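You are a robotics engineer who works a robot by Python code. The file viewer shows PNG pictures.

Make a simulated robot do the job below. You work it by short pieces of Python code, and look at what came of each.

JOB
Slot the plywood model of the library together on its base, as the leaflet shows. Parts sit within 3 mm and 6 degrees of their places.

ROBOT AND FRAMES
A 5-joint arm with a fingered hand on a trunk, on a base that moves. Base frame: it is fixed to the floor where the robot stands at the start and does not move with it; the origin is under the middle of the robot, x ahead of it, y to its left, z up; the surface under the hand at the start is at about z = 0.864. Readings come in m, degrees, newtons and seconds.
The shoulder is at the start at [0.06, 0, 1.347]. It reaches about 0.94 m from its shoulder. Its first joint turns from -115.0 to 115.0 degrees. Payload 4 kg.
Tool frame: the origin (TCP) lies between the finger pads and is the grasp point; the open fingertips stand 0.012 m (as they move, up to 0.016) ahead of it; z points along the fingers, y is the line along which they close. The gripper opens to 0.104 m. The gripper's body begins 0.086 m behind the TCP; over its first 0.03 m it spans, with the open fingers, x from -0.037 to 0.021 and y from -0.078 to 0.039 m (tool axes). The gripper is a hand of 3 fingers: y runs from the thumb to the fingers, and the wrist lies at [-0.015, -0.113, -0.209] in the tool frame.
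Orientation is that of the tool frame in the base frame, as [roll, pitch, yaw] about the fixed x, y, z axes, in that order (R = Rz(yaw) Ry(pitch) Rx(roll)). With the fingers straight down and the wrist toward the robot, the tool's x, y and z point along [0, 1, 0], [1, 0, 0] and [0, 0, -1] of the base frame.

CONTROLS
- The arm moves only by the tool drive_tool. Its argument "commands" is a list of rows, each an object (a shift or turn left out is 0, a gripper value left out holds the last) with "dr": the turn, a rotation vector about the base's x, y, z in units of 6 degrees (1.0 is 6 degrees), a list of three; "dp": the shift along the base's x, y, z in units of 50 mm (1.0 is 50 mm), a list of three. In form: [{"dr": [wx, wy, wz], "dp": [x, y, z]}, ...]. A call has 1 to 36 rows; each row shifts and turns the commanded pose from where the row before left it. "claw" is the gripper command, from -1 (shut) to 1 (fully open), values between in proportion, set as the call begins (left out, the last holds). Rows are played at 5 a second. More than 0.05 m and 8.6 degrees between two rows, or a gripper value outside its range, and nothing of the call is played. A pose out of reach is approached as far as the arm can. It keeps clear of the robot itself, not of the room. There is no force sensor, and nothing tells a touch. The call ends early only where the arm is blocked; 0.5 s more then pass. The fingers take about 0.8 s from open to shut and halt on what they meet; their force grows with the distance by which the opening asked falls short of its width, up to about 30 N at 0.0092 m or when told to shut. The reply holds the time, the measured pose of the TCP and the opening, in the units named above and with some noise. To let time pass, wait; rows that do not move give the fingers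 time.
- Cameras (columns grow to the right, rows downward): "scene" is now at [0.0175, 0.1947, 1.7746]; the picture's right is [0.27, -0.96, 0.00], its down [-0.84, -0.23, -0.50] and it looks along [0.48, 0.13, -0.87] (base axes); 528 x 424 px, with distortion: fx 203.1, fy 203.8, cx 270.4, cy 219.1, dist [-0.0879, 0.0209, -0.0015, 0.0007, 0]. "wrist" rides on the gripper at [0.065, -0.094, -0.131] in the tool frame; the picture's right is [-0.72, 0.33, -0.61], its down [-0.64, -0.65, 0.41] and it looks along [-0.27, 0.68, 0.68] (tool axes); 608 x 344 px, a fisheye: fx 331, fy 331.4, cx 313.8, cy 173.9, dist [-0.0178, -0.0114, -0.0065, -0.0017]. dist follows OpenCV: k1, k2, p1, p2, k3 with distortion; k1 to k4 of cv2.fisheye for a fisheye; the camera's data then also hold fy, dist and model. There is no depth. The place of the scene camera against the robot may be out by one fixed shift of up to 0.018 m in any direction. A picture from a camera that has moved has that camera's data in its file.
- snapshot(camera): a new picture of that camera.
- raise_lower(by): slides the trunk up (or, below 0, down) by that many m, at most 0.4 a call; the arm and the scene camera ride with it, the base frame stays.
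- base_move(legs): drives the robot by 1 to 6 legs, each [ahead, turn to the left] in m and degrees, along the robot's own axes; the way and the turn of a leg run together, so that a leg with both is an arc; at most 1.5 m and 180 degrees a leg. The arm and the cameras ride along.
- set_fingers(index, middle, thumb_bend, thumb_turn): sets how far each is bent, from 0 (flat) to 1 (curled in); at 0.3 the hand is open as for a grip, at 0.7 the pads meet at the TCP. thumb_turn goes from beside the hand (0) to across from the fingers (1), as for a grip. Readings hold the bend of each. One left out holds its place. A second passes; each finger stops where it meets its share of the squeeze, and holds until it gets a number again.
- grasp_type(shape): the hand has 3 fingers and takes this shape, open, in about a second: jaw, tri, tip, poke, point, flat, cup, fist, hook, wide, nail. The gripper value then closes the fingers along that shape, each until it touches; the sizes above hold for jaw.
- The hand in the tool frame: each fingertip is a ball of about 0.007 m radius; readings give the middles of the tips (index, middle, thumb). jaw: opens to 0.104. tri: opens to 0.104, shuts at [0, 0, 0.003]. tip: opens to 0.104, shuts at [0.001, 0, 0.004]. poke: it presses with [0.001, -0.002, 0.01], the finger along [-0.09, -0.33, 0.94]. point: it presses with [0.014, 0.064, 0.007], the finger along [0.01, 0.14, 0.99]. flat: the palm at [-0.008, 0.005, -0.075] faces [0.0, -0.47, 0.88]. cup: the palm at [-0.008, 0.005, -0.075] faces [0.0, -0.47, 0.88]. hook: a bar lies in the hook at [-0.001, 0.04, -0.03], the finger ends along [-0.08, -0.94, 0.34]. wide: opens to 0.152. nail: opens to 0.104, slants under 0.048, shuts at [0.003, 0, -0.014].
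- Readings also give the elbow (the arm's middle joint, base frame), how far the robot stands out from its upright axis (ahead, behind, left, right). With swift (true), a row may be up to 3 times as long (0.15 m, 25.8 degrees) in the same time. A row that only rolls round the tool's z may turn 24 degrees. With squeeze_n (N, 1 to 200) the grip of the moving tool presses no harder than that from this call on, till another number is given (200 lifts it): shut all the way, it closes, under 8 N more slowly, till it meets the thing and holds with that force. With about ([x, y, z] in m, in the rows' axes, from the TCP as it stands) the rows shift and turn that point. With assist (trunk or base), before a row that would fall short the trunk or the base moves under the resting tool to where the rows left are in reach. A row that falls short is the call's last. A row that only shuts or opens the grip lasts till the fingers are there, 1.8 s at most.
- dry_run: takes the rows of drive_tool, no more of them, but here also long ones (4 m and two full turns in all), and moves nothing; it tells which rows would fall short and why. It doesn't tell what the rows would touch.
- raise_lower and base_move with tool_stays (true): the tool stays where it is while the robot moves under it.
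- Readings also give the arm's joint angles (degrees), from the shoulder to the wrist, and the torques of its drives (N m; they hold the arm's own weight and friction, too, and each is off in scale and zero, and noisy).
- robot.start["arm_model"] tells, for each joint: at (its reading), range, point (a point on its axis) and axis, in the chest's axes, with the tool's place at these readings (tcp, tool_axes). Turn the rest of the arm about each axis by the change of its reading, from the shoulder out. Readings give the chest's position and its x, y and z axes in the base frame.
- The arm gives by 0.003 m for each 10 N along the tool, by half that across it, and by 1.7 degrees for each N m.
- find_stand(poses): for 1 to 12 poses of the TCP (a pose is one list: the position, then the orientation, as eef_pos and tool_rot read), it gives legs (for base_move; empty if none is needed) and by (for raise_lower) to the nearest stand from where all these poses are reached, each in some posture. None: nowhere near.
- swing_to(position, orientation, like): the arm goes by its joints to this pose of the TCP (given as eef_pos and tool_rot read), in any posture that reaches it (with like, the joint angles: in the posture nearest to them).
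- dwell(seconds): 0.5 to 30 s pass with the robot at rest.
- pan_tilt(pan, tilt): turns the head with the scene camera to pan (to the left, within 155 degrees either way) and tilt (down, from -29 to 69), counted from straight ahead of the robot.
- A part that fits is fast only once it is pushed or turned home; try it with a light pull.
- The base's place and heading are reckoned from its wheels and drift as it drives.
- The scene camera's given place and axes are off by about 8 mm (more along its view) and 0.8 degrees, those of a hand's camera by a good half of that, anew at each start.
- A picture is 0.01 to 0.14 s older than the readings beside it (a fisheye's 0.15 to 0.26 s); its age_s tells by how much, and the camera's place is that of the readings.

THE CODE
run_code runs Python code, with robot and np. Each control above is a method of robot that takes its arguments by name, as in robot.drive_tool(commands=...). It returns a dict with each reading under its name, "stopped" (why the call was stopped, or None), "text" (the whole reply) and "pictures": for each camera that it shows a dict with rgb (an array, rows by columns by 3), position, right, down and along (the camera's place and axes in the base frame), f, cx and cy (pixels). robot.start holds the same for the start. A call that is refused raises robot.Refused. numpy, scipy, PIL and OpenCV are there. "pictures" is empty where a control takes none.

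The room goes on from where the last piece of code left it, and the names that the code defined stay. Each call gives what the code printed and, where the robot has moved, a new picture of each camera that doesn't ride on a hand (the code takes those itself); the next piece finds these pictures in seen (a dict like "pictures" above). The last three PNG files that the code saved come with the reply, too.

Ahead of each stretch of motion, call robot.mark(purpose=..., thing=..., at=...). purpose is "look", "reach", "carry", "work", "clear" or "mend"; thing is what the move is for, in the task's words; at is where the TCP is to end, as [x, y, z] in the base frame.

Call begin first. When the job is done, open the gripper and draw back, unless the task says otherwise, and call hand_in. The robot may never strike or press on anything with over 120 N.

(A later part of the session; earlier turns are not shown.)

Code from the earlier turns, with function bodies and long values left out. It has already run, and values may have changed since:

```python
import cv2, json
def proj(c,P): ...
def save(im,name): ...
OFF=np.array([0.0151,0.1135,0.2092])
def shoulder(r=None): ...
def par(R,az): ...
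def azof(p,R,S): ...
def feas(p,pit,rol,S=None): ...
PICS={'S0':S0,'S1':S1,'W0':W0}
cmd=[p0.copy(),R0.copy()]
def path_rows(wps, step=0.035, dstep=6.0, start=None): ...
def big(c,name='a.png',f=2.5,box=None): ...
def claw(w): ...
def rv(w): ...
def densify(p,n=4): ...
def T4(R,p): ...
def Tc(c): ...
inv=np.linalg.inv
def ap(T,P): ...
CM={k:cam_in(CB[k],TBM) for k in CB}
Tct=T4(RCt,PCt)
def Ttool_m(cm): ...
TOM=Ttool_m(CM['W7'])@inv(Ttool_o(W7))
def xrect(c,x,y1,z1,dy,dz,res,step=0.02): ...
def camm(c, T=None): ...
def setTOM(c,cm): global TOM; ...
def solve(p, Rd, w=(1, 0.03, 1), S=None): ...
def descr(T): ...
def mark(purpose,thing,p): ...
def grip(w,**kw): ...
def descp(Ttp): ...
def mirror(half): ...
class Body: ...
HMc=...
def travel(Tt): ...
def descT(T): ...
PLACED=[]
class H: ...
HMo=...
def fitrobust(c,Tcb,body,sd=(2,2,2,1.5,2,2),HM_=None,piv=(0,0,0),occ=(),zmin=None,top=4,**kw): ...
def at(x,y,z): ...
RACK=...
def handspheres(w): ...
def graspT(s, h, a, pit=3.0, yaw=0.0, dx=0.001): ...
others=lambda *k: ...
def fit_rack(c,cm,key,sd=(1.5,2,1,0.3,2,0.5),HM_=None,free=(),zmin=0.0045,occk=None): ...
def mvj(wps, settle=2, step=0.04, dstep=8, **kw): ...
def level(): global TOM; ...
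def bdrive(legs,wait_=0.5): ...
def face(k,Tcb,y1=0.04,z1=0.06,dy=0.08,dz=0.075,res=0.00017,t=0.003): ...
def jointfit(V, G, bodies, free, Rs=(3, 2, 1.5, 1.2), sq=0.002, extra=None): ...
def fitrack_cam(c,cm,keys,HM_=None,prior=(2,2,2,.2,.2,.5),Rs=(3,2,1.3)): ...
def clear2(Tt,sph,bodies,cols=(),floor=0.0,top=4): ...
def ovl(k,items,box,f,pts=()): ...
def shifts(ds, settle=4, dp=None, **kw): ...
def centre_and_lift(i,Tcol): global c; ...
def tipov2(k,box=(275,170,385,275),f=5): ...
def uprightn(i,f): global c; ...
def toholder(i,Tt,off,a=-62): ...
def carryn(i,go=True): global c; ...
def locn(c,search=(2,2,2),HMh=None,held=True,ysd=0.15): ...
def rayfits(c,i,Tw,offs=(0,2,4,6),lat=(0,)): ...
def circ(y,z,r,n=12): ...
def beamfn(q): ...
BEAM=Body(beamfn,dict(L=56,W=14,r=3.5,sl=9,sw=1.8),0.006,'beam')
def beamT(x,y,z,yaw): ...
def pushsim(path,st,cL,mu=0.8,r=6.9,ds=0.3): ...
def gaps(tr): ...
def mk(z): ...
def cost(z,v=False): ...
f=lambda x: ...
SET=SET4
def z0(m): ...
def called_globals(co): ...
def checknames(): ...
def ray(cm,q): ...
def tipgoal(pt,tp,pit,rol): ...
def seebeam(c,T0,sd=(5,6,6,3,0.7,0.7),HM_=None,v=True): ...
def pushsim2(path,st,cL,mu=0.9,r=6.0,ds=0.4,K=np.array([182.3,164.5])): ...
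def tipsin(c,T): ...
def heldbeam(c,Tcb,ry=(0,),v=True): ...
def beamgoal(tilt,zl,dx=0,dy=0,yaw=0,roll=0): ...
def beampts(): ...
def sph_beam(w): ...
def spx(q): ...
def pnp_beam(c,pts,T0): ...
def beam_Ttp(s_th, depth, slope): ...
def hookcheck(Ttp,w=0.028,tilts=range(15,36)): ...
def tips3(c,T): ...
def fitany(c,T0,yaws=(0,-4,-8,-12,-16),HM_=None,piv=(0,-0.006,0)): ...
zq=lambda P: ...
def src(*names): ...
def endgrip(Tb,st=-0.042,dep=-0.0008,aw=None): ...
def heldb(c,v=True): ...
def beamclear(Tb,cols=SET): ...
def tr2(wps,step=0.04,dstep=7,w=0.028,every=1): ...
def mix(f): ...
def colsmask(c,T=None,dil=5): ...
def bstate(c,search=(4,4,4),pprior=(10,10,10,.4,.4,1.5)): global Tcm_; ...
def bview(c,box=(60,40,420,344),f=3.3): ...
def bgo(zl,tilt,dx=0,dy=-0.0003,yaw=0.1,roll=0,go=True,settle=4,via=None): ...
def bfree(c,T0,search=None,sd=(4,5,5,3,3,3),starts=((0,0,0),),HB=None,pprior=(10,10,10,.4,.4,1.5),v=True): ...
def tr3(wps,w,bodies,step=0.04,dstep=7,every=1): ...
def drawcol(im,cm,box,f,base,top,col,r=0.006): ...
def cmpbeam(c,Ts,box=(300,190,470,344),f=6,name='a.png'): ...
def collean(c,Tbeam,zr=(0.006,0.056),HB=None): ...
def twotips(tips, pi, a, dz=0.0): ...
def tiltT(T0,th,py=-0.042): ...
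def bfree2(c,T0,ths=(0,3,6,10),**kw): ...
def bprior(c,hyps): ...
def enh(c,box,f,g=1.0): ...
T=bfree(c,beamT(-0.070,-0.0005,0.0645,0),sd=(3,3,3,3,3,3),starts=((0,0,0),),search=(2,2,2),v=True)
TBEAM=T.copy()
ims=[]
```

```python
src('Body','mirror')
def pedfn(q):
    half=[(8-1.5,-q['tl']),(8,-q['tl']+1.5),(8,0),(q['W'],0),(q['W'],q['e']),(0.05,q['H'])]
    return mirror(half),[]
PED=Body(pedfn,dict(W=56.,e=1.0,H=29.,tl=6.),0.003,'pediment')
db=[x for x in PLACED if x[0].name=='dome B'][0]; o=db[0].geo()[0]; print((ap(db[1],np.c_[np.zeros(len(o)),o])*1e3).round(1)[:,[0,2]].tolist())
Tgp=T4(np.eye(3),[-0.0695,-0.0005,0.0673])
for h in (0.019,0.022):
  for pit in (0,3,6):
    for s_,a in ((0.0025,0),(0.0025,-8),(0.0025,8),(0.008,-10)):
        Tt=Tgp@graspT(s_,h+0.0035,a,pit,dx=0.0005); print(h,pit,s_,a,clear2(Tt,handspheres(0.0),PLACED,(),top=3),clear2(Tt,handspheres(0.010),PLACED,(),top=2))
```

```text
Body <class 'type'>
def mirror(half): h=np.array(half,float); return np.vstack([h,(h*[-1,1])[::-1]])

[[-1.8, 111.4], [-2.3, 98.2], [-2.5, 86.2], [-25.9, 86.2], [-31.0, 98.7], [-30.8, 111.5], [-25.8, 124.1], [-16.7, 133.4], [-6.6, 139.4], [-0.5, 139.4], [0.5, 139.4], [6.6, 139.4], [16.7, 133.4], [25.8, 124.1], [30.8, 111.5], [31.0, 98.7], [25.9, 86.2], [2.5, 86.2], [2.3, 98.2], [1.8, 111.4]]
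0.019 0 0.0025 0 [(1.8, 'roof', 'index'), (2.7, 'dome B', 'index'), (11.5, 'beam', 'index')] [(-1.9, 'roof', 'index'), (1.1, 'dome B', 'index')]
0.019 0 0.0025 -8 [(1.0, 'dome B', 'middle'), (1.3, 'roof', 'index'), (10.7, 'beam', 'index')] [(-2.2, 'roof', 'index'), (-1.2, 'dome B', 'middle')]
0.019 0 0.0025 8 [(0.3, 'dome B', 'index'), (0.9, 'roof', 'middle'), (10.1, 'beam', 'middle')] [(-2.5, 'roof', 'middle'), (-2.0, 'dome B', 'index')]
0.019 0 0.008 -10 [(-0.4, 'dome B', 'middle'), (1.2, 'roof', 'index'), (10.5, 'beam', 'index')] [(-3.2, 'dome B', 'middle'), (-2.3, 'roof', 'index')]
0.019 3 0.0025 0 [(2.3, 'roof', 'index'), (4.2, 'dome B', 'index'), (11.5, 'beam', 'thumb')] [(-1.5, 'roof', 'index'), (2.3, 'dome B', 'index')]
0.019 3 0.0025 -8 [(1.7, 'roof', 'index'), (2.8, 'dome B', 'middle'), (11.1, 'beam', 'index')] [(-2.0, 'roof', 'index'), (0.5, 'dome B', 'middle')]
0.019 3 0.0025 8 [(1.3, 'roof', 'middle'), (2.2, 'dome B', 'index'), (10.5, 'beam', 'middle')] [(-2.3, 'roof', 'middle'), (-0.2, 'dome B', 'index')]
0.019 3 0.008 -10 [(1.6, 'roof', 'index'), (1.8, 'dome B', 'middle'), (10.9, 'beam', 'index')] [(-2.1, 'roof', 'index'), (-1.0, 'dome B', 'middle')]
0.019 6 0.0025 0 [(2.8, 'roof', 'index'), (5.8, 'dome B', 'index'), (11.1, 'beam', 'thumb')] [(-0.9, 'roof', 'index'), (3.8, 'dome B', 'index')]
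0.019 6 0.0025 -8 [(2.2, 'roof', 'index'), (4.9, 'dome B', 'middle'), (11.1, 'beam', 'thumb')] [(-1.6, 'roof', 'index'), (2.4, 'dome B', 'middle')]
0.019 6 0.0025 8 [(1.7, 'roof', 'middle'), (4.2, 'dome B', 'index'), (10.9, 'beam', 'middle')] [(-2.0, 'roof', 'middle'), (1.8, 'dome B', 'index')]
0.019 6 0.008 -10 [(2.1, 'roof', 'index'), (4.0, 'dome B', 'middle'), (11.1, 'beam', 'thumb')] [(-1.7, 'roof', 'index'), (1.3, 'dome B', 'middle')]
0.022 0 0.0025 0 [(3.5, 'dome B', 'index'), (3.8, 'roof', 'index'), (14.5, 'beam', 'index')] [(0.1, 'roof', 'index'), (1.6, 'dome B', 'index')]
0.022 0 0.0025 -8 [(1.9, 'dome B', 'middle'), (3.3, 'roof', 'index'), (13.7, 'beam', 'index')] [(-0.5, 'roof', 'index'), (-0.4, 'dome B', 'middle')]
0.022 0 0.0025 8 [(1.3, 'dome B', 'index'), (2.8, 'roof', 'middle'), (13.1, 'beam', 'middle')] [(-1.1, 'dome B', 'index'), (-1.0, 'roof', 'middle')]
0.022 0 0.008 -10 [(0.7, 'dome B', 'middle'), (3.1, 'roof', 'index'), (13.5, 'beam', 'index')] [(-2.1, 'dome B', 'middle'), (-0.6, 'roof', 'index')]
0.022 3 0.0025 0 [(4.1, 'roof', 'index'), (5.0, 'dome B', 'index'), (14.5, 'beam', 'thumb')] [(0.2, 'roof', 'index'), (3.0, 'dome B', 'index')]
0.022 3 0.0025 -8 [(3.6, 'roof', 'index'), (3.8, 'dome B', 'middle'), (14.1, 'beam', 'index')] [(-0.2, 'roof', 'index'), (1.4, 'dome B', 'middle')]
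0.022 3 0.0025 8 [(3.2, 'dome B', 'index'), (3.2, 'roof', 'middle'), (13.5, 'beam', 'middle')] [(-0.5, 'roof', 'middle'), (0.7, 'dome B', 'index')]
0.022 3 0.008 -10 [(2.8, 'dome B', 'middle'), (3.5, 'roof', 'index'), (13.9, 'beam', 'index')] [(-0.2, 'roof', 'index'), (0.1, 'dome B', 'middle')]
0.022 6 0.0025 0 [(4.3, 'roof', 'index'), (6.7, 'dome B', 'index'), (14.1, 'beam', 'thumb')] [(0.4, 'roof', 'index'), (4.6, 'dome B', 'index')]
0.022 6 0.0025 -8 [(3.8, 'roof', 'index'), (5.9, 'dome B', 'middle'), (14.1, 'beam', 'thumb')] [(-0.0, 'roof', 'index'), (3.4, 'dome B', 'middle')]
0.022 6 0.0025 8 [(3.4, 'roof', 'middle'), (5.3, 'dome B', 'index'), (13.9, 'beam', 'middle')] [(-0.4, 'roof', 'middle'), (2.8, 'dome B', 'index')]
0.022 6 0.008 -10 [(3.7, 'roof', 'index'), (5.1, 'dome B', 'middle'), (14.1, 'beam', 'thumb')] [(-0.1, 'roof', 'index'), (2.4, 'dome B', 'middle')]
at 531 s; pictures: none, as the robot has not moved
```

```python
def fencefn(q):
    p=q['p']; w=q['w']; half=[(15-2,-q['tl']),(15,-q['tl']+2),(15,0),(2*p+w,0),(2*p+w,q['zs']),(2*p,q['H']),(2*p-w,q['zs']),(2*p-w,q['zr']),(p+w,q['zr']),(p+w,q['zs']),(p,q['H']),(p-w,q['zs']),(p-w,q['zr']),(w,q['zr']),(w,q['zs']),(0.05,q['H'])]
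    return mirror(half),[]
FQ=dict(p=12.,w=4.,zs=26.,H=31.,zr=13.,tl=8.)
F1=Body(fencefn,dict(FQ),0.003,'fence 1'); F2=Body(fencefn,dict(FQ),0.003,'fence 2')
RACK['PED']=(PED,at(-0.069,-0.3905,0.0)); RACK['F1']=(F1,at(-0.069,-0.235,0.001)); RACK['F2']=(F2,at(-0.069,-0.555,0.001))
for k,(b,T) in RACK.items(): print(k,descT(T),{n:round(float(v),1) for n,v in b.q.items()})
def showrack(ks,keys,f=4,pad=12,name='a.png',ncol=3,size=(440,330)):
    ims=[]
    for k in ks:
        cm=CM[k]; P=np.vstack([ap(RACK[n][1],np.c_[np.zeros(len(RACK[n][0].geo()[0])),RACK[n][0].geo()[0]]) for n in keys]); q=proj(cm,P); cx,cy=q.mean(0); w=max(np.ptp(q[:,0])+2*pad,(np.ptp(q[:,1])+2*pad)*4/3); w=int(min(w,456))//4*4; h=w*3//4
        x0=int(np.clip(cx-w/2,0,608-w)); y0=int(np.clip(cy-h/2,0,344-h)); im=ovl(k,[(RACK[n][0],inv(RACK[n][1])@Tc(cm),(0,255,255)) for n in keys],(x0,y0,x0+w,y0+h),size[0]/w); im=cv2.resize(im,size); cv2.putText(im,k,(5,20),0,0.7,(255,255,0),2); ims.append(im)
    while len(ims)%ncol: ims.append(np.zeros_like(ims[0]))
    save(np.vstack([np.hstack(ims[i:i+ncol]) for i in range(0,len(ims),ncol)]),name)
showrack(['W172','W173','W128','W141','W6','W99','W0','W59','W182'],['PED'])
```

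```text
TA1 p [ -24.3  -230.52    0.16] rot [-0.3   2.12 -0.13] {'w0': 11.9, 'z1': 9.7, 'a1': 27.3, 'b1': 11.7, 'z2': 35.7, 'a2': 20.1, 'b2': 10.0, 'z3': 54.1, 'a3': 15.1, 'b3': 6.3, 'H': 74.1, 'sz': 35.4, 'ch': 2.0, 'low': 1.0}
TB1 p [ -24.5 -336.5   -7.3] rot [0. 0. 0.] {'w0': 11.9, 'z1': 9.7, 'a1': 27.3, 'b1': 11.7, 'z2': 35.7, 'a2': 20.1, 'b2': 10.0, 'z3': 54.1, 'a3': 15.1, 'b3': 6.3, 'H': 74.1, 'sz': 36.0, 'ch': 2.0, 'low': 0.0}
TA2 p [ -24.5 -441.5    0.5] rot [0. 0. 0.] {'w0': 11.9, 'z1': 9.7, 'a1': 27.3, 'b1': 11.7, 'z2': 35.7, 'a2': 20.1, 'b2': 10.0, 'z3': 54.1, 'a3': 15.1, 'b3': 6.3, 'H': 74.1, 'sz': 36.0, 'ch': 2.0, 'low': 1.0}
TB2 p [ -24.56 -547.17   -8.34] rot [-0.02  0.34 -0.34] {'w0': 11.9, 'z1': 9.7, 'a1': 27.3, 'b1': 11.7, 'z2': 35.7, 'a2': 20.1, 'b2': 10.0, 'z3': 54.1, 'a3': 15.1, 'b3': 6.3, 'H': 74.1, 'sz': 36.0, 'ch': 2.0, 'low': 0.0}
PED p [ -69.  -390.5    0. ] rot [0. 0. 0.] {'W': 56.0, 'e': 1.0, 'H': 29.0, 'tl': 6.0}
F1 p [ -69. -235.    1.] rot [0. 0. 0.] {'p': 12.0, 'w': 4.0, 'zs': 26.0, 'H': 31.0, 'zr': 13.0, 'tl': 8.0}
F2 p [ -69. -555.    1.] rot [0. 0. 0.] {'p': 12.0, 'w': 4.0, 'zs': 26.0, 'H': 31.0, 'zr': 13.0, 'tl': 8.0}
at 531 s; pictures: a.png
```

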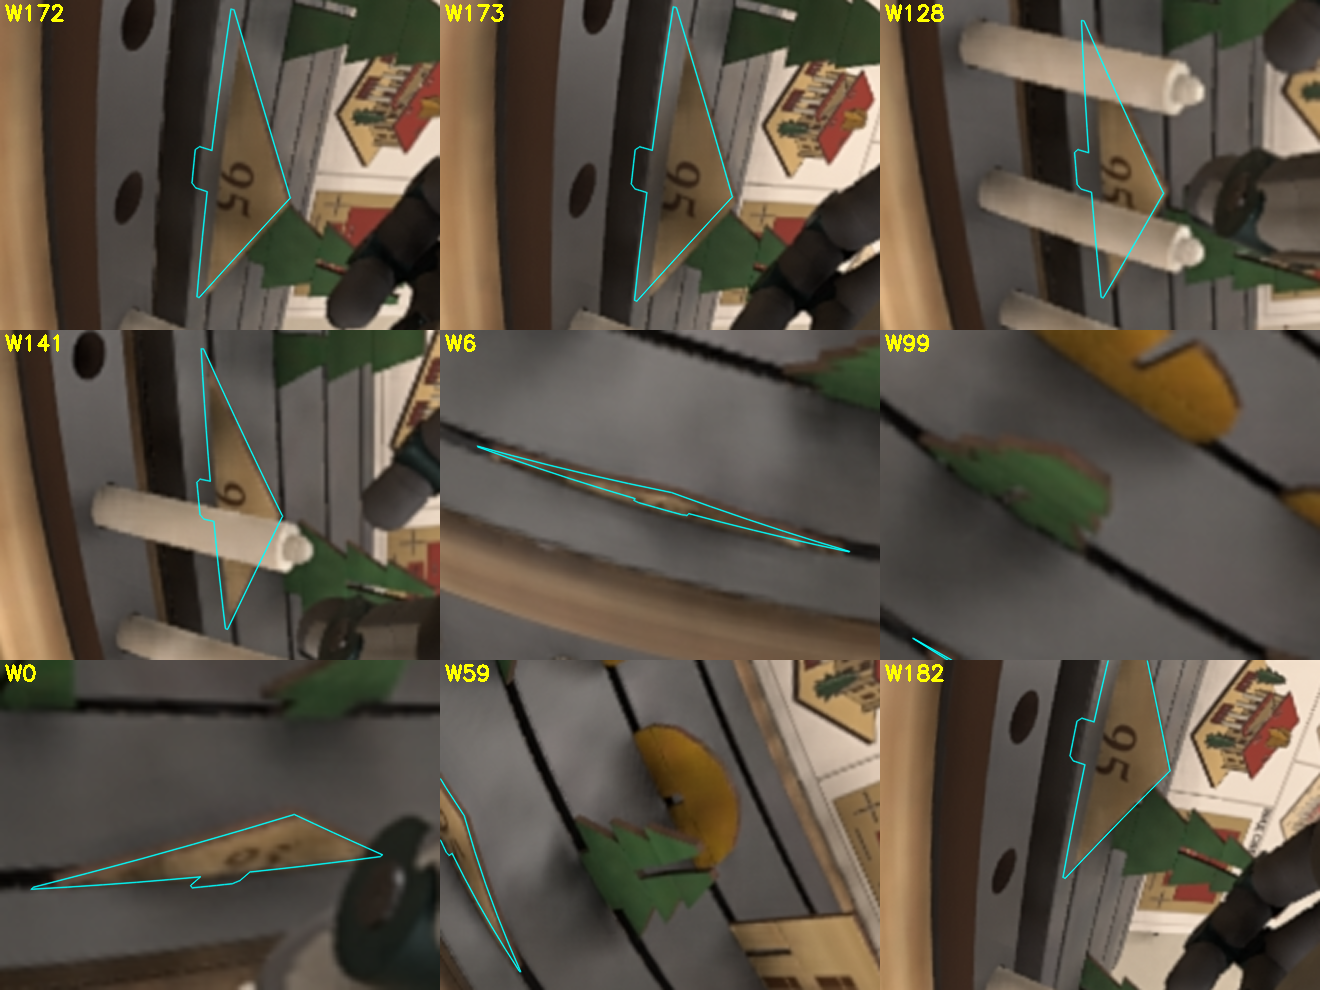

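```python
level(); GP=graspT(0.004,0.0245,-6,3.0,dx=0.0005); Tt=RACK['PED'][1]@GP; s=travel(Tt)
mark('reach','pediment',Tt[:3,3])
c=bdrive([(s,0)],wait_=0.5); CM[c['name']]=camm(c); print(descr(Ttool_m(camm(c))))
save(ovl(c['name'],[(b,inv(T)@Tc(camm(c)),(0,255,255)) for b,T in RACK.values()],(0,0,480,344),2.6),'a.png')
```

```text
travel 0.4561 wrist radial 0.300 azimuth -7.40
W249 t 534.8   base [ -0.498    0.1751 -89.1598] -> [ -0.4914  -0.2786 -89.3594]
p [ -93.66 -506.67  103.8 ] yaw -14.36 pit 3.82 a -8.03
at 535 s; pictures: scene, a.png
```

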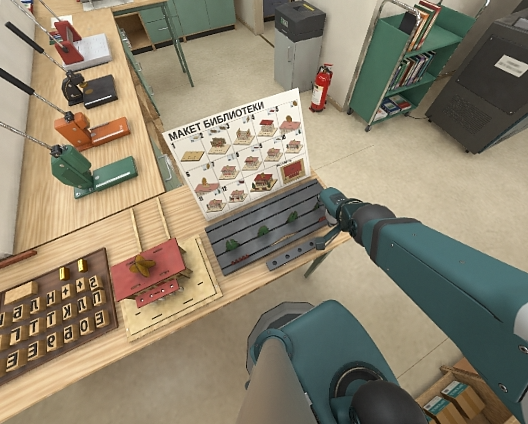

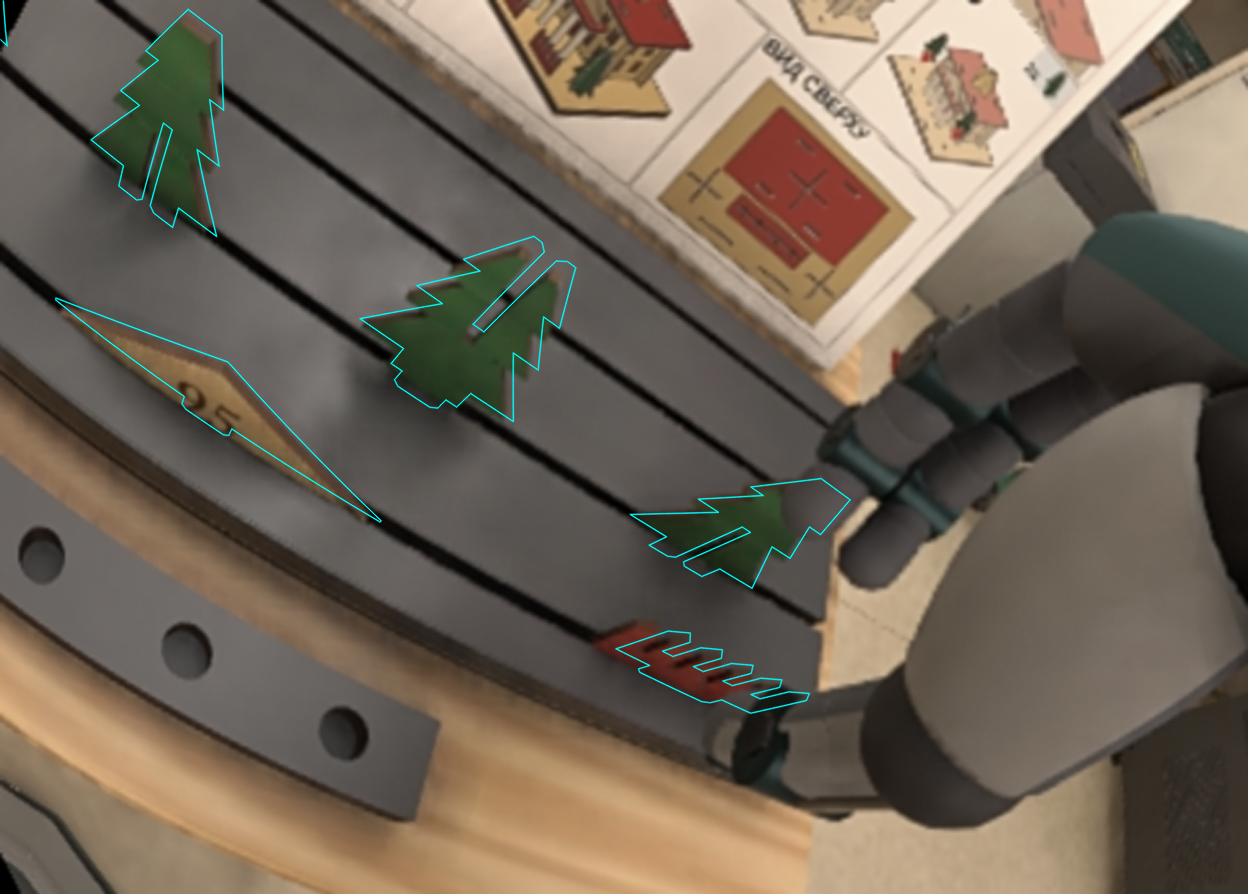

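```python
cm=fitrack_cam(c,camm(c),['TB1','TA2','TB2'],HM_=HMo|HMc,prior=(4,4,2,.3,.3,.7),Rs=(5,3,2,1.3)); CM[c['name']]=cm; setTOM(c,cm); level()
RACK['F2']=(F2,at(-0.069,-0.546,0.001))
for k in ('PED','F2'): fit_rack(c,cm,k,sd=(1.5,3,1,1,2,0.5),HM_=HMo|HMc)
save(ovl(c['name'],[(b,inv(T)@Tc(cm),(0,255,255)) for b,T in RACK.values()],(0,0,360,300),3.5),'a.png')
```

```text
rack tree B1:143/0.15 tree A2:140/0.54 tree B2:84/0.32 e [ 2.17 -0.71  1.42  0.15  0.12 -0.32] tool p [ -91.49 -507.38  105.22] yaw -14.69 pit 3.66 a -7.92
  fit pediment n 128 mad 0.13 e [-0.13 -0.06  0.29 -0.11 -0.05 -0.06] sd [0.5  0.36 0.92 0.61 0.31 0.4 ] 
   pediment p [ -69.54 -391.12    0.62] rot [-0.14  0.43 -0.27]
  fit fence 2 n 56 mad 0.19 e [-0.17  0.24  0.15  0.09  0.03  0.02] sd [0.75 0.83 0.91 0.9  1.07 0.37] 
   fence 2 p [ -70.68 -545.58    1.39] rot [-1.02 -0.44  0.07]
at 535 s; pictures: a.png
```

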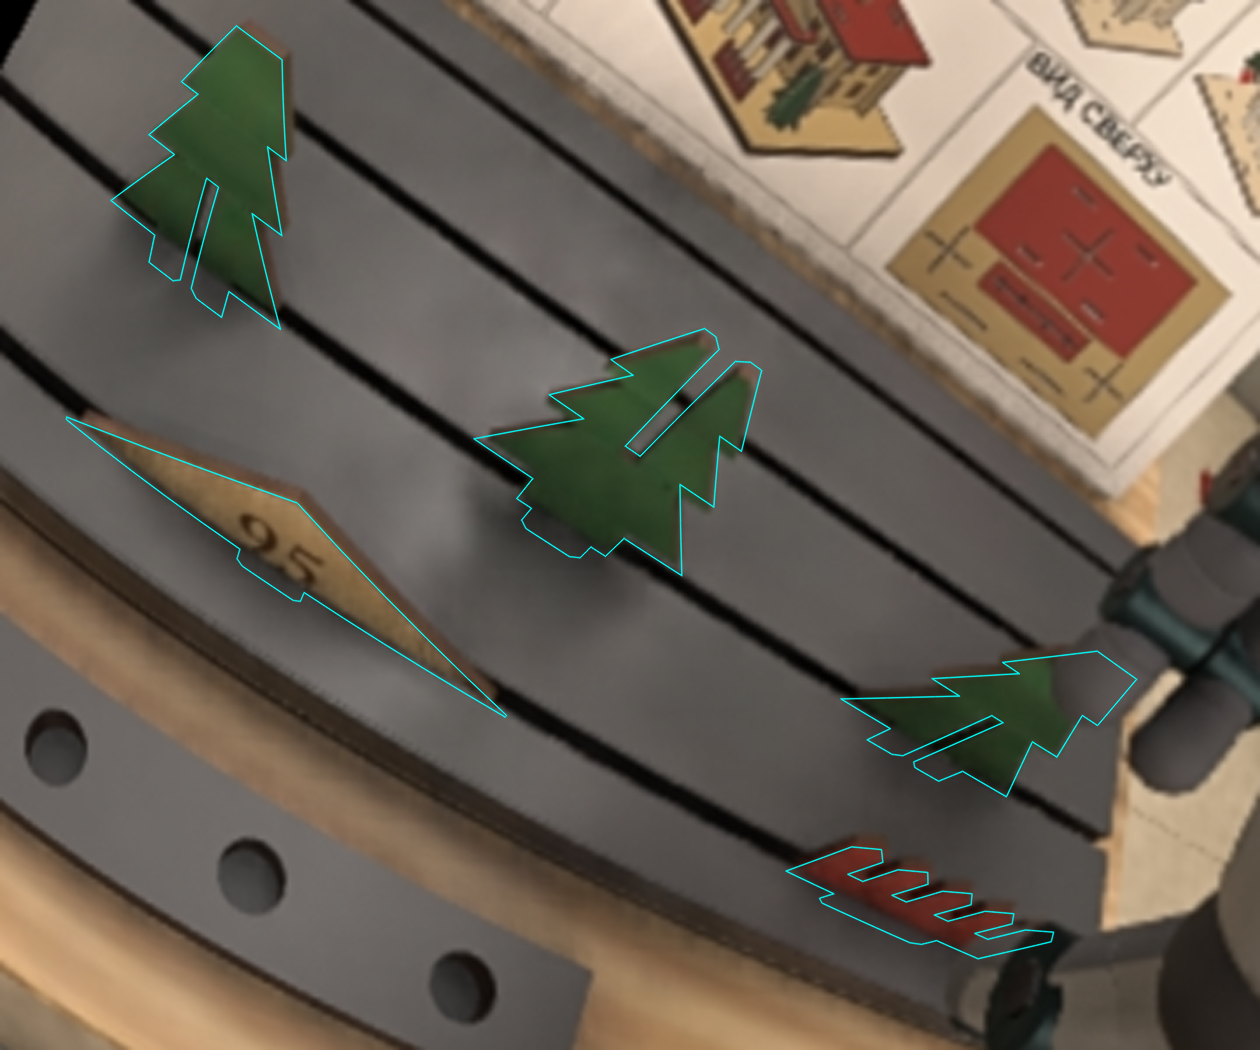

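```python
def tr4(wps,w,bodies,step=0.04,dstep=7,every=1,held=None):
    rows,pp,RR=path_rows([(ap(inv(TOM),w_[0]),)+tuple(w_[1:]) for w_ in wps],step,dstep); p,R=np.array(cmd[0]),cmd[1]; S=shoulder()
    for k,r_ in enumerate(rows):
        p=p+np.array(r_['dp'])*0.05; R=rv(np.radians(np.array(r_['dr'])*6))@R; Tt=TOM@T4(R,p); ex=''
        if held is not None:
            o=densify(held.geo()[0]); P=np.c_[np.zeros(len(o)),o]; ex=clear2(Tt@H.Ttp,(P,np.full(len(P),0.0015),['part']*len(P)),bodies,SET,floor=0.0035 if Tt[1,3]<-0.16 else 0.0,top=1)
        if k%every==0 or k==len(rows)-1: print(k,descr(Tt),'wd %.3f'%np.linalg.norm(p-R@OFF-S),clear2(Tt,handspheres(w),bodies,SET,floor=0.0035 if Tt[1,3]<-0.16 else 0.0,top=1),ex)
    print(robot.dry_run(commands=rows)['text'].split('\n')[0]); return rows
def prr(Tt):
    To=inv(TOM)@Tt; return par(To[:3,:3],azof(To[:3,3],To[:3,:3],shoulder()))
def now():
    return (ap(TOM,cmd[0]),)+tuple(par(cmd[1],azof(cmd[0],cmd[1],shoulder())))
def gpose(Tp,s,h,pit=2.0,dx=0.0005,yaw=0.0):
    # feasible grasp with the pinch axis square to the plate; the turn a follows from the stand
    Tt=Tp@graspT(s,h,0,pit,yaw,dx); (po,pt,rl),e=solve(Tt[:3,3],Tt[:3,:3]); T=TOM@T4(feas(po,pt,rl),po); print(descr(T),e.round(2)); return T[:3,3],pt,rl,T
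pg,pitg,rolg,Tg_=gpose(RACK['PED'][1],0.004,0.0245,pit=2.5)
print((ap(inv(RACK['PED'][1])@Tg_,[[0.006,0.018,0.004],[-0.011,0.018,0.004],[0,-0.019,0.003]])*1e3).round(1).tolist())
p0,pit,rol=now()
wps=[([-0.086,-0.45,0.098],(pit+pitg)/2,(rol+rolg)/2),([-0.077,-0.400,0.075],pitg,rolg),(pg+[-0.001,0,0.022],pitg,rolg),(pg+[0,0,0.008],pitg,rolg),(pg,pitg,rolg)]
rows=tr4(wps,0.022,others('PED'))
```

```text
p [ -68.84 -387.06   25.11] yaw -0.27 pit 2.07 a -6.16 [ 0.   -6.03  0.  ]
[[18.7, 9.5, 20.7], [18.6, -7.4, 22.5], [-18.4, 3.7, 20.7]]
0 p [ -88.74 -478.69  101.61] yaw -11.48 pit 3.40 a -7.48 wd 0.318 [(50.2, 'tree A2', 'index')] 
1 p [ -86. -450.   98.] yaw -8.16 pit 2.96 a -7.04 wd 0.313 [(38.0, 'tree A2', 'index')] 
2 p [ -81.5 -425.    86.5] yaw -5.19 pit 2.51 a -6.60 wd 0.309 [(30.6, 'tree A2', 'middle')] 
3 p [ -77. -400.   75.] yaw -2.19 pit 2.07 a -6.16 wd 0.308 [(28.9, 'tree A2', 'middle')] 
4 p [ -69.84 -387.06   47.11] yaw -0.29 pit 2.07 a -6.16 wd 0.306 [(26.0, 'tree A2', 'middle')] 
5 p [ -68.84 -387.06   33.11] yaw -0.27 pit 2.07 a -6.16 wd 0.304 [(18.4, 'floor', 'thumb')] 
6 p [ -68.84 -387.06   25.11] yaw -0.27 pit 2.07 a -6.16 wd 0.303 [(10.4, 'floor', 'thumb')] 
every row is in reach
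at 535 s; pictures: scene
```

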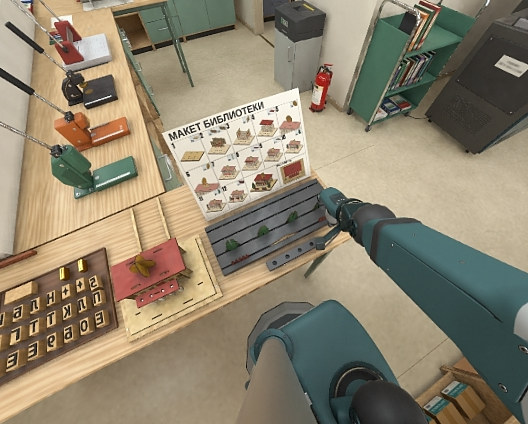

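```python
pg,pitg,rolg,Tg_=gpose(RACK['PED'][1],0.0038,0.0238,pit=2.5)
wps=[([-0.086,-0.45,0.098],(pit+pitg)/2,(rol+rolg)/2),([-0.077,-0.400,0.075],pitg,rolg),(pg+[-0.001,0,0.022],pitg,rolg),(pg+[0,0,0.008],pitg,rolg),(pg,pitg,rolg)]
mark('reach','pediment',pg)
c=mvj(wps,settle=4,dstep=7,claw=claw(0.022))
def seepart(c,key,sd=(1.5,2,1,1,1.5,1),HM_=None,box=(150,100,450,344),f=4):
    cm=camm(c); CM[c['name']]=cm; T=fit_rack(c,cm,key,sd=sd,HM_=(HMo|HMc) if HM_ is None else HM_); b=RACK[key][0]
    print('  tips in part',(ap(inv(T)@Ttool_m(cm),np.array(c['r']['fingertips']))*1e3).round(1).tolist(),'tool',descr(inv(T)@Ttool_m(cm)))
    save(ovl(c['name'],[(b,inv(T)@Tc(cm),(0,255,255))],box,f,[H.ro]),'a.png'); return T
T=seepart(c,'PED')
```

```text
p [ -68.84 -387.26   24.41] yaw -0.27 pit 2.07 a -6.18 [ 0.   -6.05  0.  ]
W250 t 537.4   open 0.0207 J [-81.7, 9.2, 140.9, -9.4, -9.8]
  fit pediment n 61 mad 0.23 e [ 0.01  0.17  0.09 -0.02 -0.25  0.12] sd [0.89 1.85 0.93 0.85 1.13 0.72] 
   pediment p [ -70.23 -386.86    1.08] rot [-0.44 -0.15 -0.06]
  tips in part [[21.2, 4.4, 19.3], [20.5, -11.9, 21.5], [-16.2, -1.4, 19.5]] tool p [ 2.32 -1.03 23.39] yaw -0.06 pit 1.92 a -5.78
at 537 s; pictures: scene, a.png
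```

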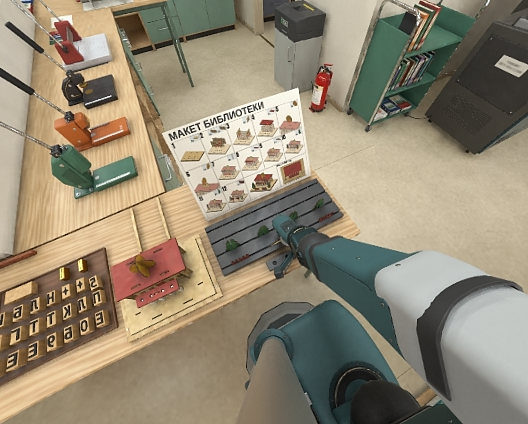

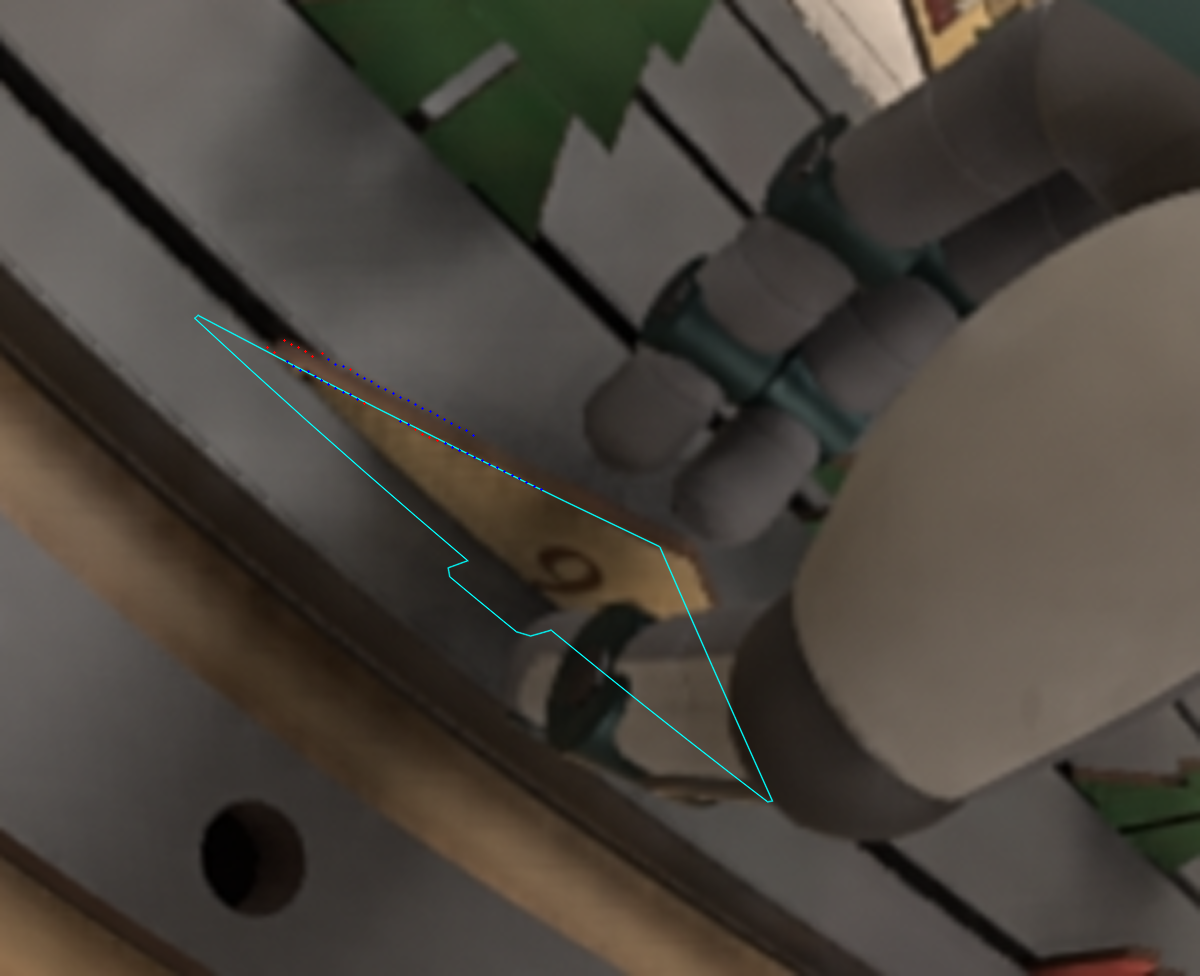

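```python
RACK['PED']=(PED,T4(rv(np.radians([-0.14,0.43,-0.27])),[-0.06954,-0.39112,0.00062]))
HMt=cv2.erode(HMo.astype(np.uint8),np.ones((5,5)))>0
T=seepart(c,'PED',HM_=HMt,sd=(1.2,1.2,0.8,0.5,1.0,0.7))
im=c['rgb'].copy(); im[HMt]=(im[HMt]*0.5+np.array([0,0,120])).astype(np.uint8); save(cv2.resize(im[100:344,150:450],None,fx=3,fy=3),'b.png')
```

```text
fit pediment n 71 mad 0.22 e [ 0.01  0.12  0.11  0.   -0.24  0.1 ] sd [0.65 1.15 0.74 0.46 0.78 0.47] 
   pediment p [ -69.17 -390.75    0.95] rot [-0.06 -0.16 -0.25]
  tips in part [[20.1, 8.5, 19.5], [19.4, -7.8, 21.7], [-17.2, 2.5, 19.6]] tool p [ 1.24  3.01 23.54] yaw 0.16 pit 1.92 a -6.15
at 537 s; pictures: a.png, b.png
```

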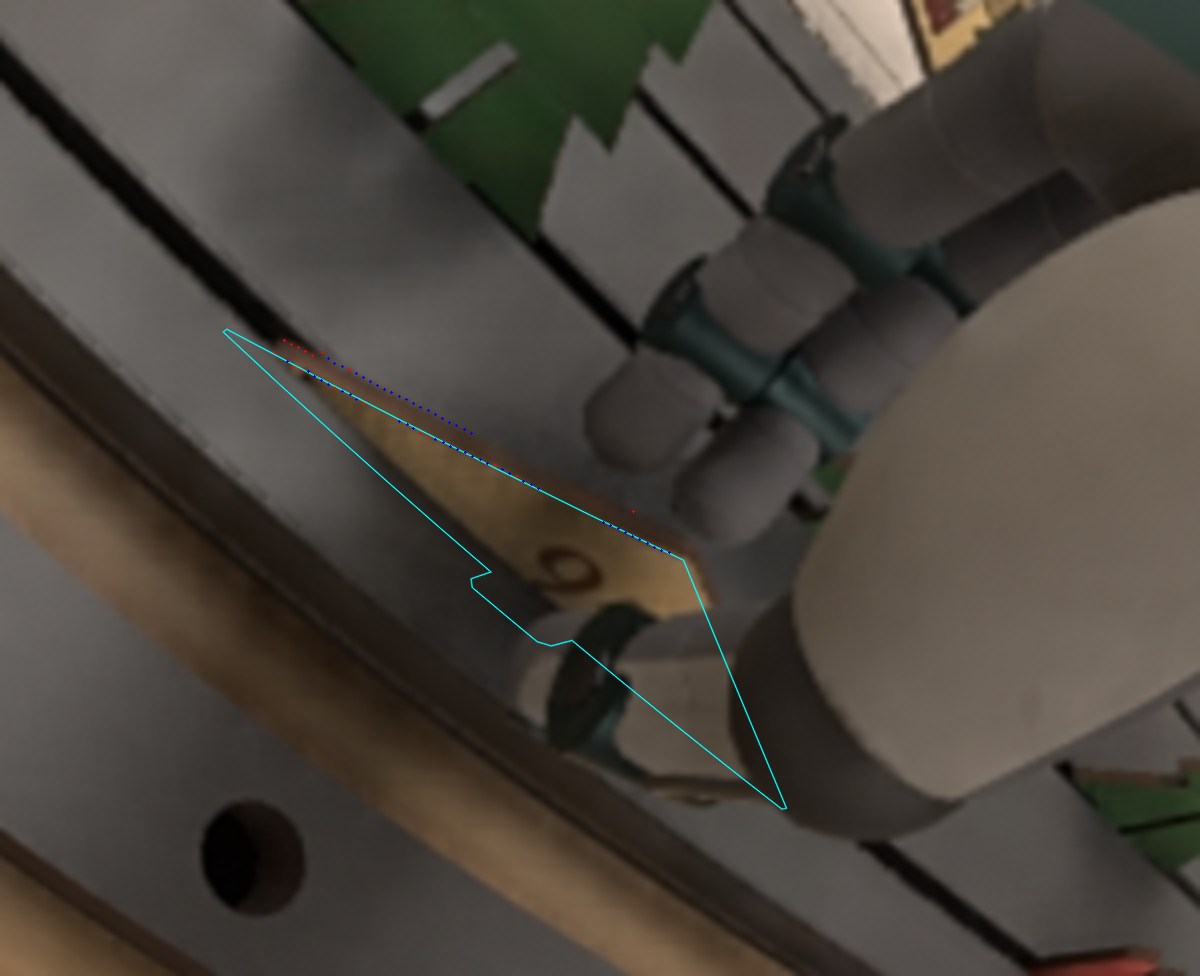

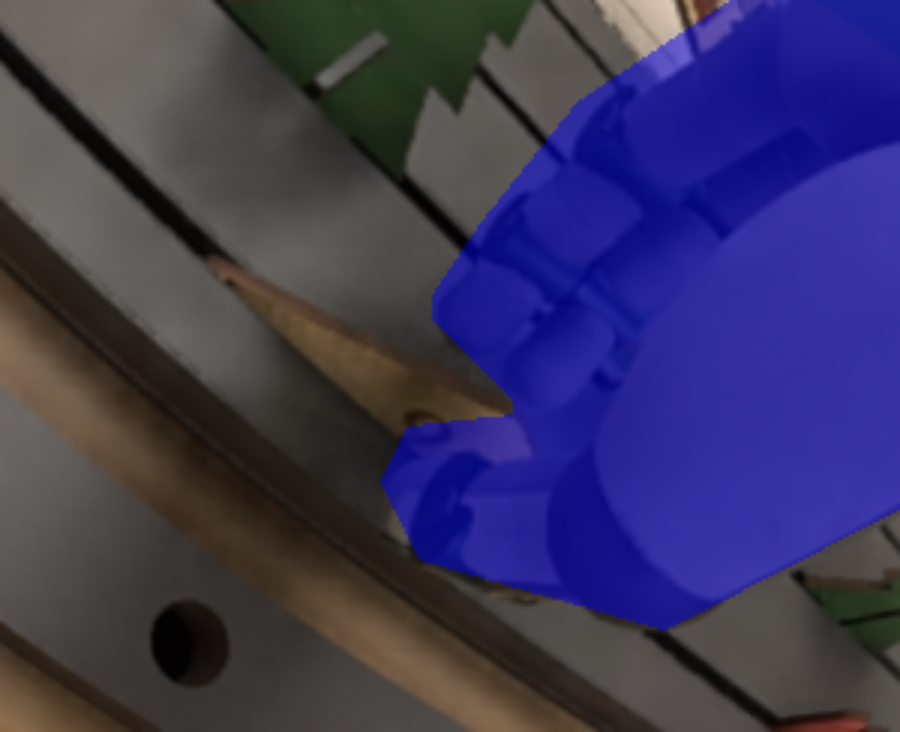

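```python
copen=c
c=grip(None,n=2,squeeze_n=16); cshut=c; CM[c['name']]=camm(c)
H.body=PED; PED.piv=(0,0.003,0.02); H.Tcb=inv(RACK['PED'][1])@Tc(camm(c))
mark('carry','pediment',[-0.069,0.003,0.091])
c=shifts([(0,0,5),(0,0,14),(-2,0,35),(-8,0,62),(-14,0,84)],settle=3); CM[c['name']]=camm(c)
big(c,'b.png',4,(130,100,430,344)); big(cshut,'c.png',4,(130,100,430,344)); print(c['r']['fingertips'],c['r']['opening'])
```

```text
W251 t 538.9  open 0.0001 [[0.0065, 0.0045, 0.0057], [-0.0114, 0.0056, 0.0032], [0.0005, -0.0065, 0.0023]] [0.7, 0.71, 0.7, 1.0] tq [-0.4, -9.23, -3.79, -0.57, 0.01]
W252 t 540.8  tq [-0.58, -7.33, -5.84, -0.87, 0.08]
[[0.0059, 0.0046, 0.0044], [-0.0105, 0.0056, 0.0045], [0.0005, -0.0065, 0.0023]] 0.0001
at 541 s; pictures: scene, b.png, c.png
```

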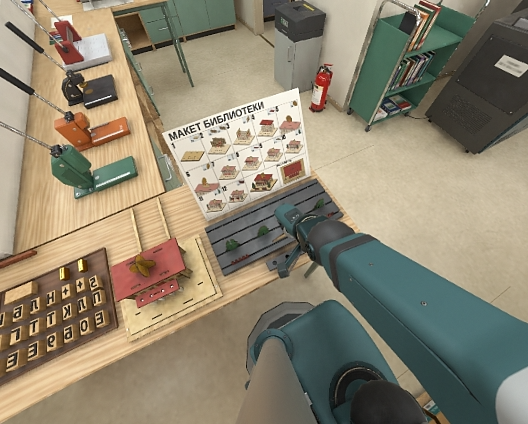

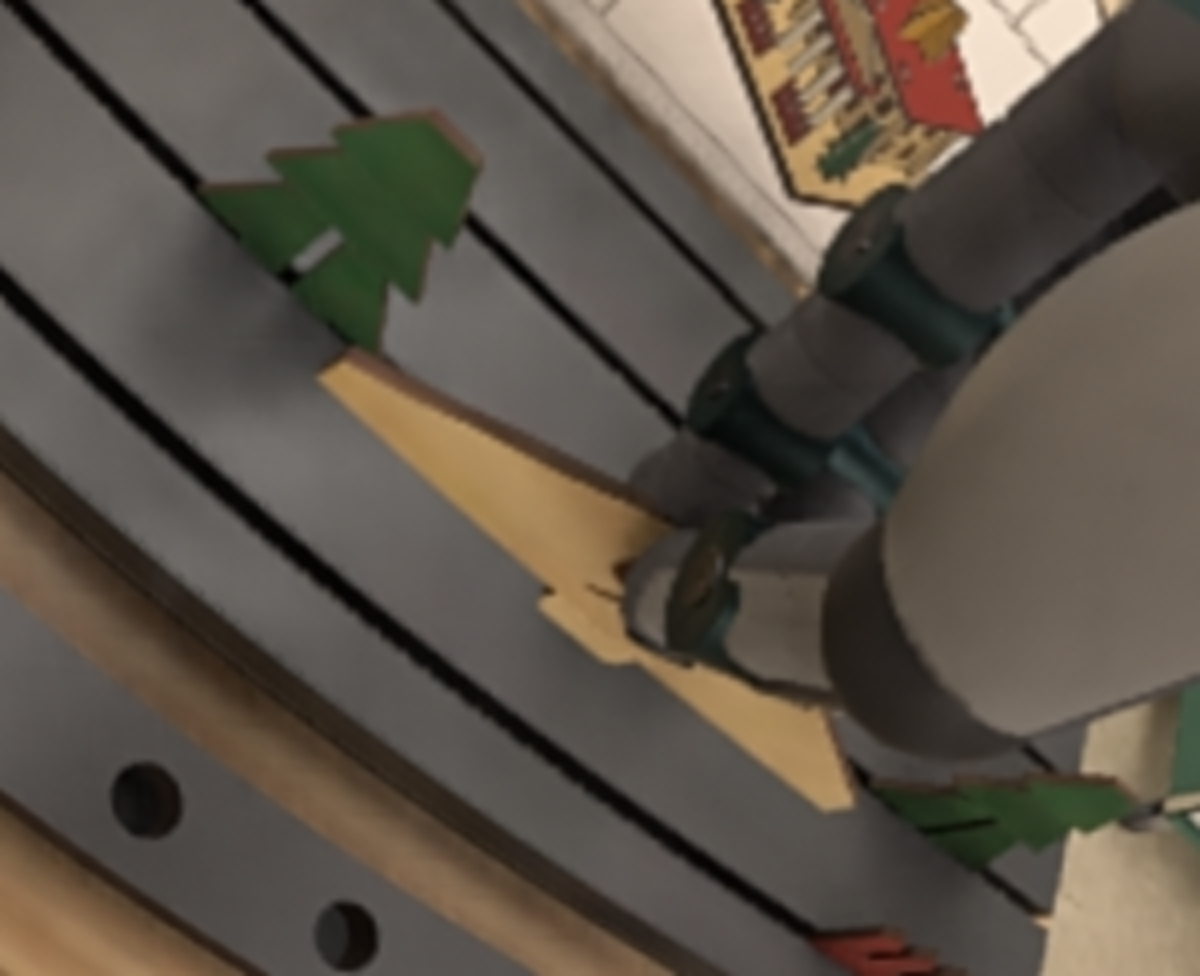

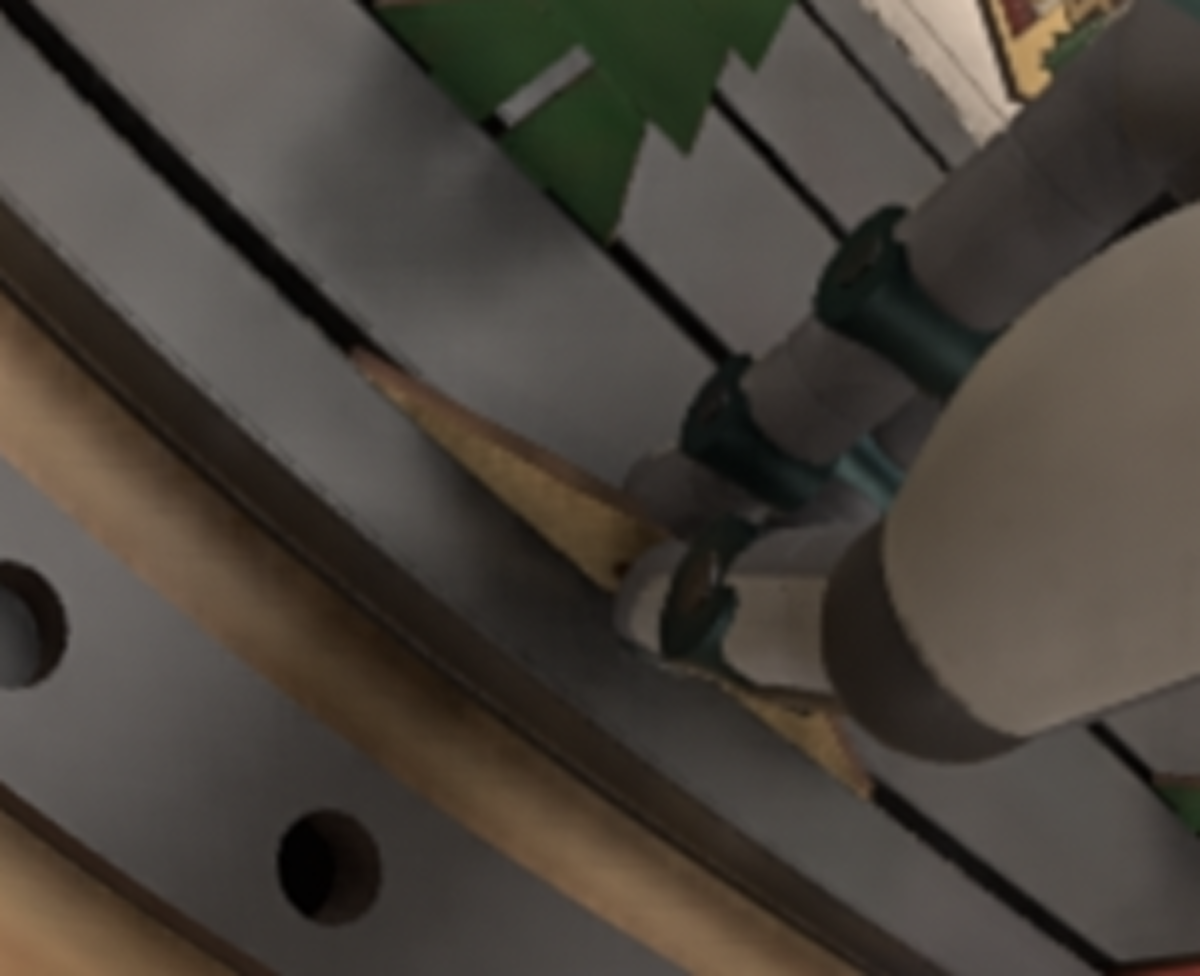

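```python
save(face(c['name'],H.Tcb,y1=0.06,z1=0.035,dy=0.12,dz=0.05,res=0.0001),'a.png'); clift=c
```

```text
at 541 s; pictures: a.png
```

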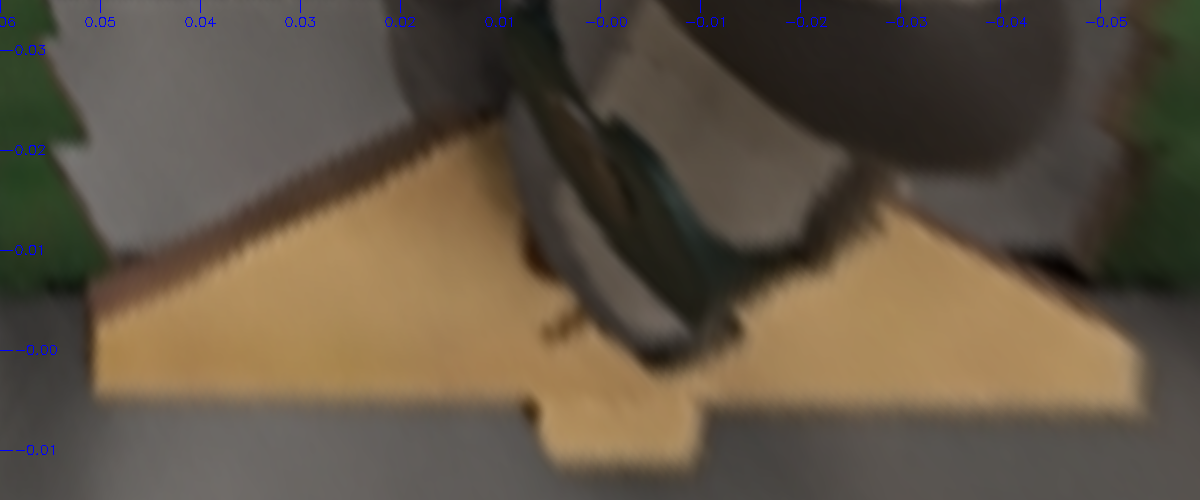

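```python
def pedfn(q):
    half=[(8-q['ch'],-q['tl']),(8,-q['tl']+2.5),(8,0),(q['W'],0),(q['W'],q['e']),(0.05,q['H'])]
    return mirror(half),[]
PED=Body(pedfn,dict(W=52.,e=6.,H=31.5,tl=6.,ch=1.0),0.003,'pediment'); PED.piv=(0,0.003,0.022)
RACK['PED']=(PED,RACK['PED'][1]@at(0,0,-0.002))
Tt_=inv(H.Tcb@inv(Tct)); Ttp0=(Tct@inv(H.Tcb))@at(0,0,-0.002); print(descp(Ttp0))
HZ=np.zeros((344,608),bool)
def tipmask(): return HMc
V=[(k,Tc(CM[k]),'rack',hm,0.006,sl,[]) for k,hm,sl in (('W172',HMo|HMc,2),('W173',HMo|HMc,2),('W249',HMo|HMc,1),('W250',HMt,1.5))]+[(c['name'],Tct,'hand',HMc,None,0,[])]
G={'rack':[PED,RACK['PED'][1],(1,1,0.7,0.5,1,0.5)],'hand':[PED,Ttp0,(1.5,2,2,2,3,3)]}
out,cams,O=jointfit(V,G,[PED],['W','e','H','tl','ch'],Rs=(6,4,3,2,1.5,1.2))
H.Tcb=inv(out['hand'])@Tct; H.Ttp=out['hand']; H.body=PED; print(descp(H.Ttp)); print((ap(inv(H.Ttp),np.array(c['r']['fingertips']))*1e3).round(1).tolist())
save(ovl(c['name'],[(PED,H.Tcb,(0,255,255))],(190,170,370,320),7,[O[-1]]),'a.png')
```

```text
in hand (fwd,left,up) [ -2.8   -0.52 -25.82] rot xyz [ 6.12  1.98 -0.05]
[('W172', 'rack', 71, 0.19), ('W173', 'rack', 90, 0.12), ('W249', 'rack', 134, 0.12), ('W250', 'rack', 86, 0.26), ('W252', 'hand', 185, 0.08)]
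{'W': (51.65, np.float64(0.59)), 'e': (5.9, np.float64(0.2)), 'H': (31.66, np.float64(0.35)), 'tl': (5.5, np.float64(0.16)), 'ch': (1.28, np.float64(0.92))}
  rack p [ -69.75 -390.97   -0.92] rot [-0.29  0.32 -0.44] sd [0.7  0.66 0.61 0.14 0.32 0.16]
  hand p [-0.82 -4.56 26.12] rot [-121.83 -120.18    3.64] sd [0.74 0.7  1.16 0.64 0.39 0.44]
in hand (fwd,left,up) [ -4.56  -0.82 -26.12] rot xyz [7.97 4.53 0.78]
[[7.6, 9.6, 21.2], [8.3, -6.7, 23.5], [-3.8, 4.6, 23.2]]
at 541 s; pictures: a.png
```

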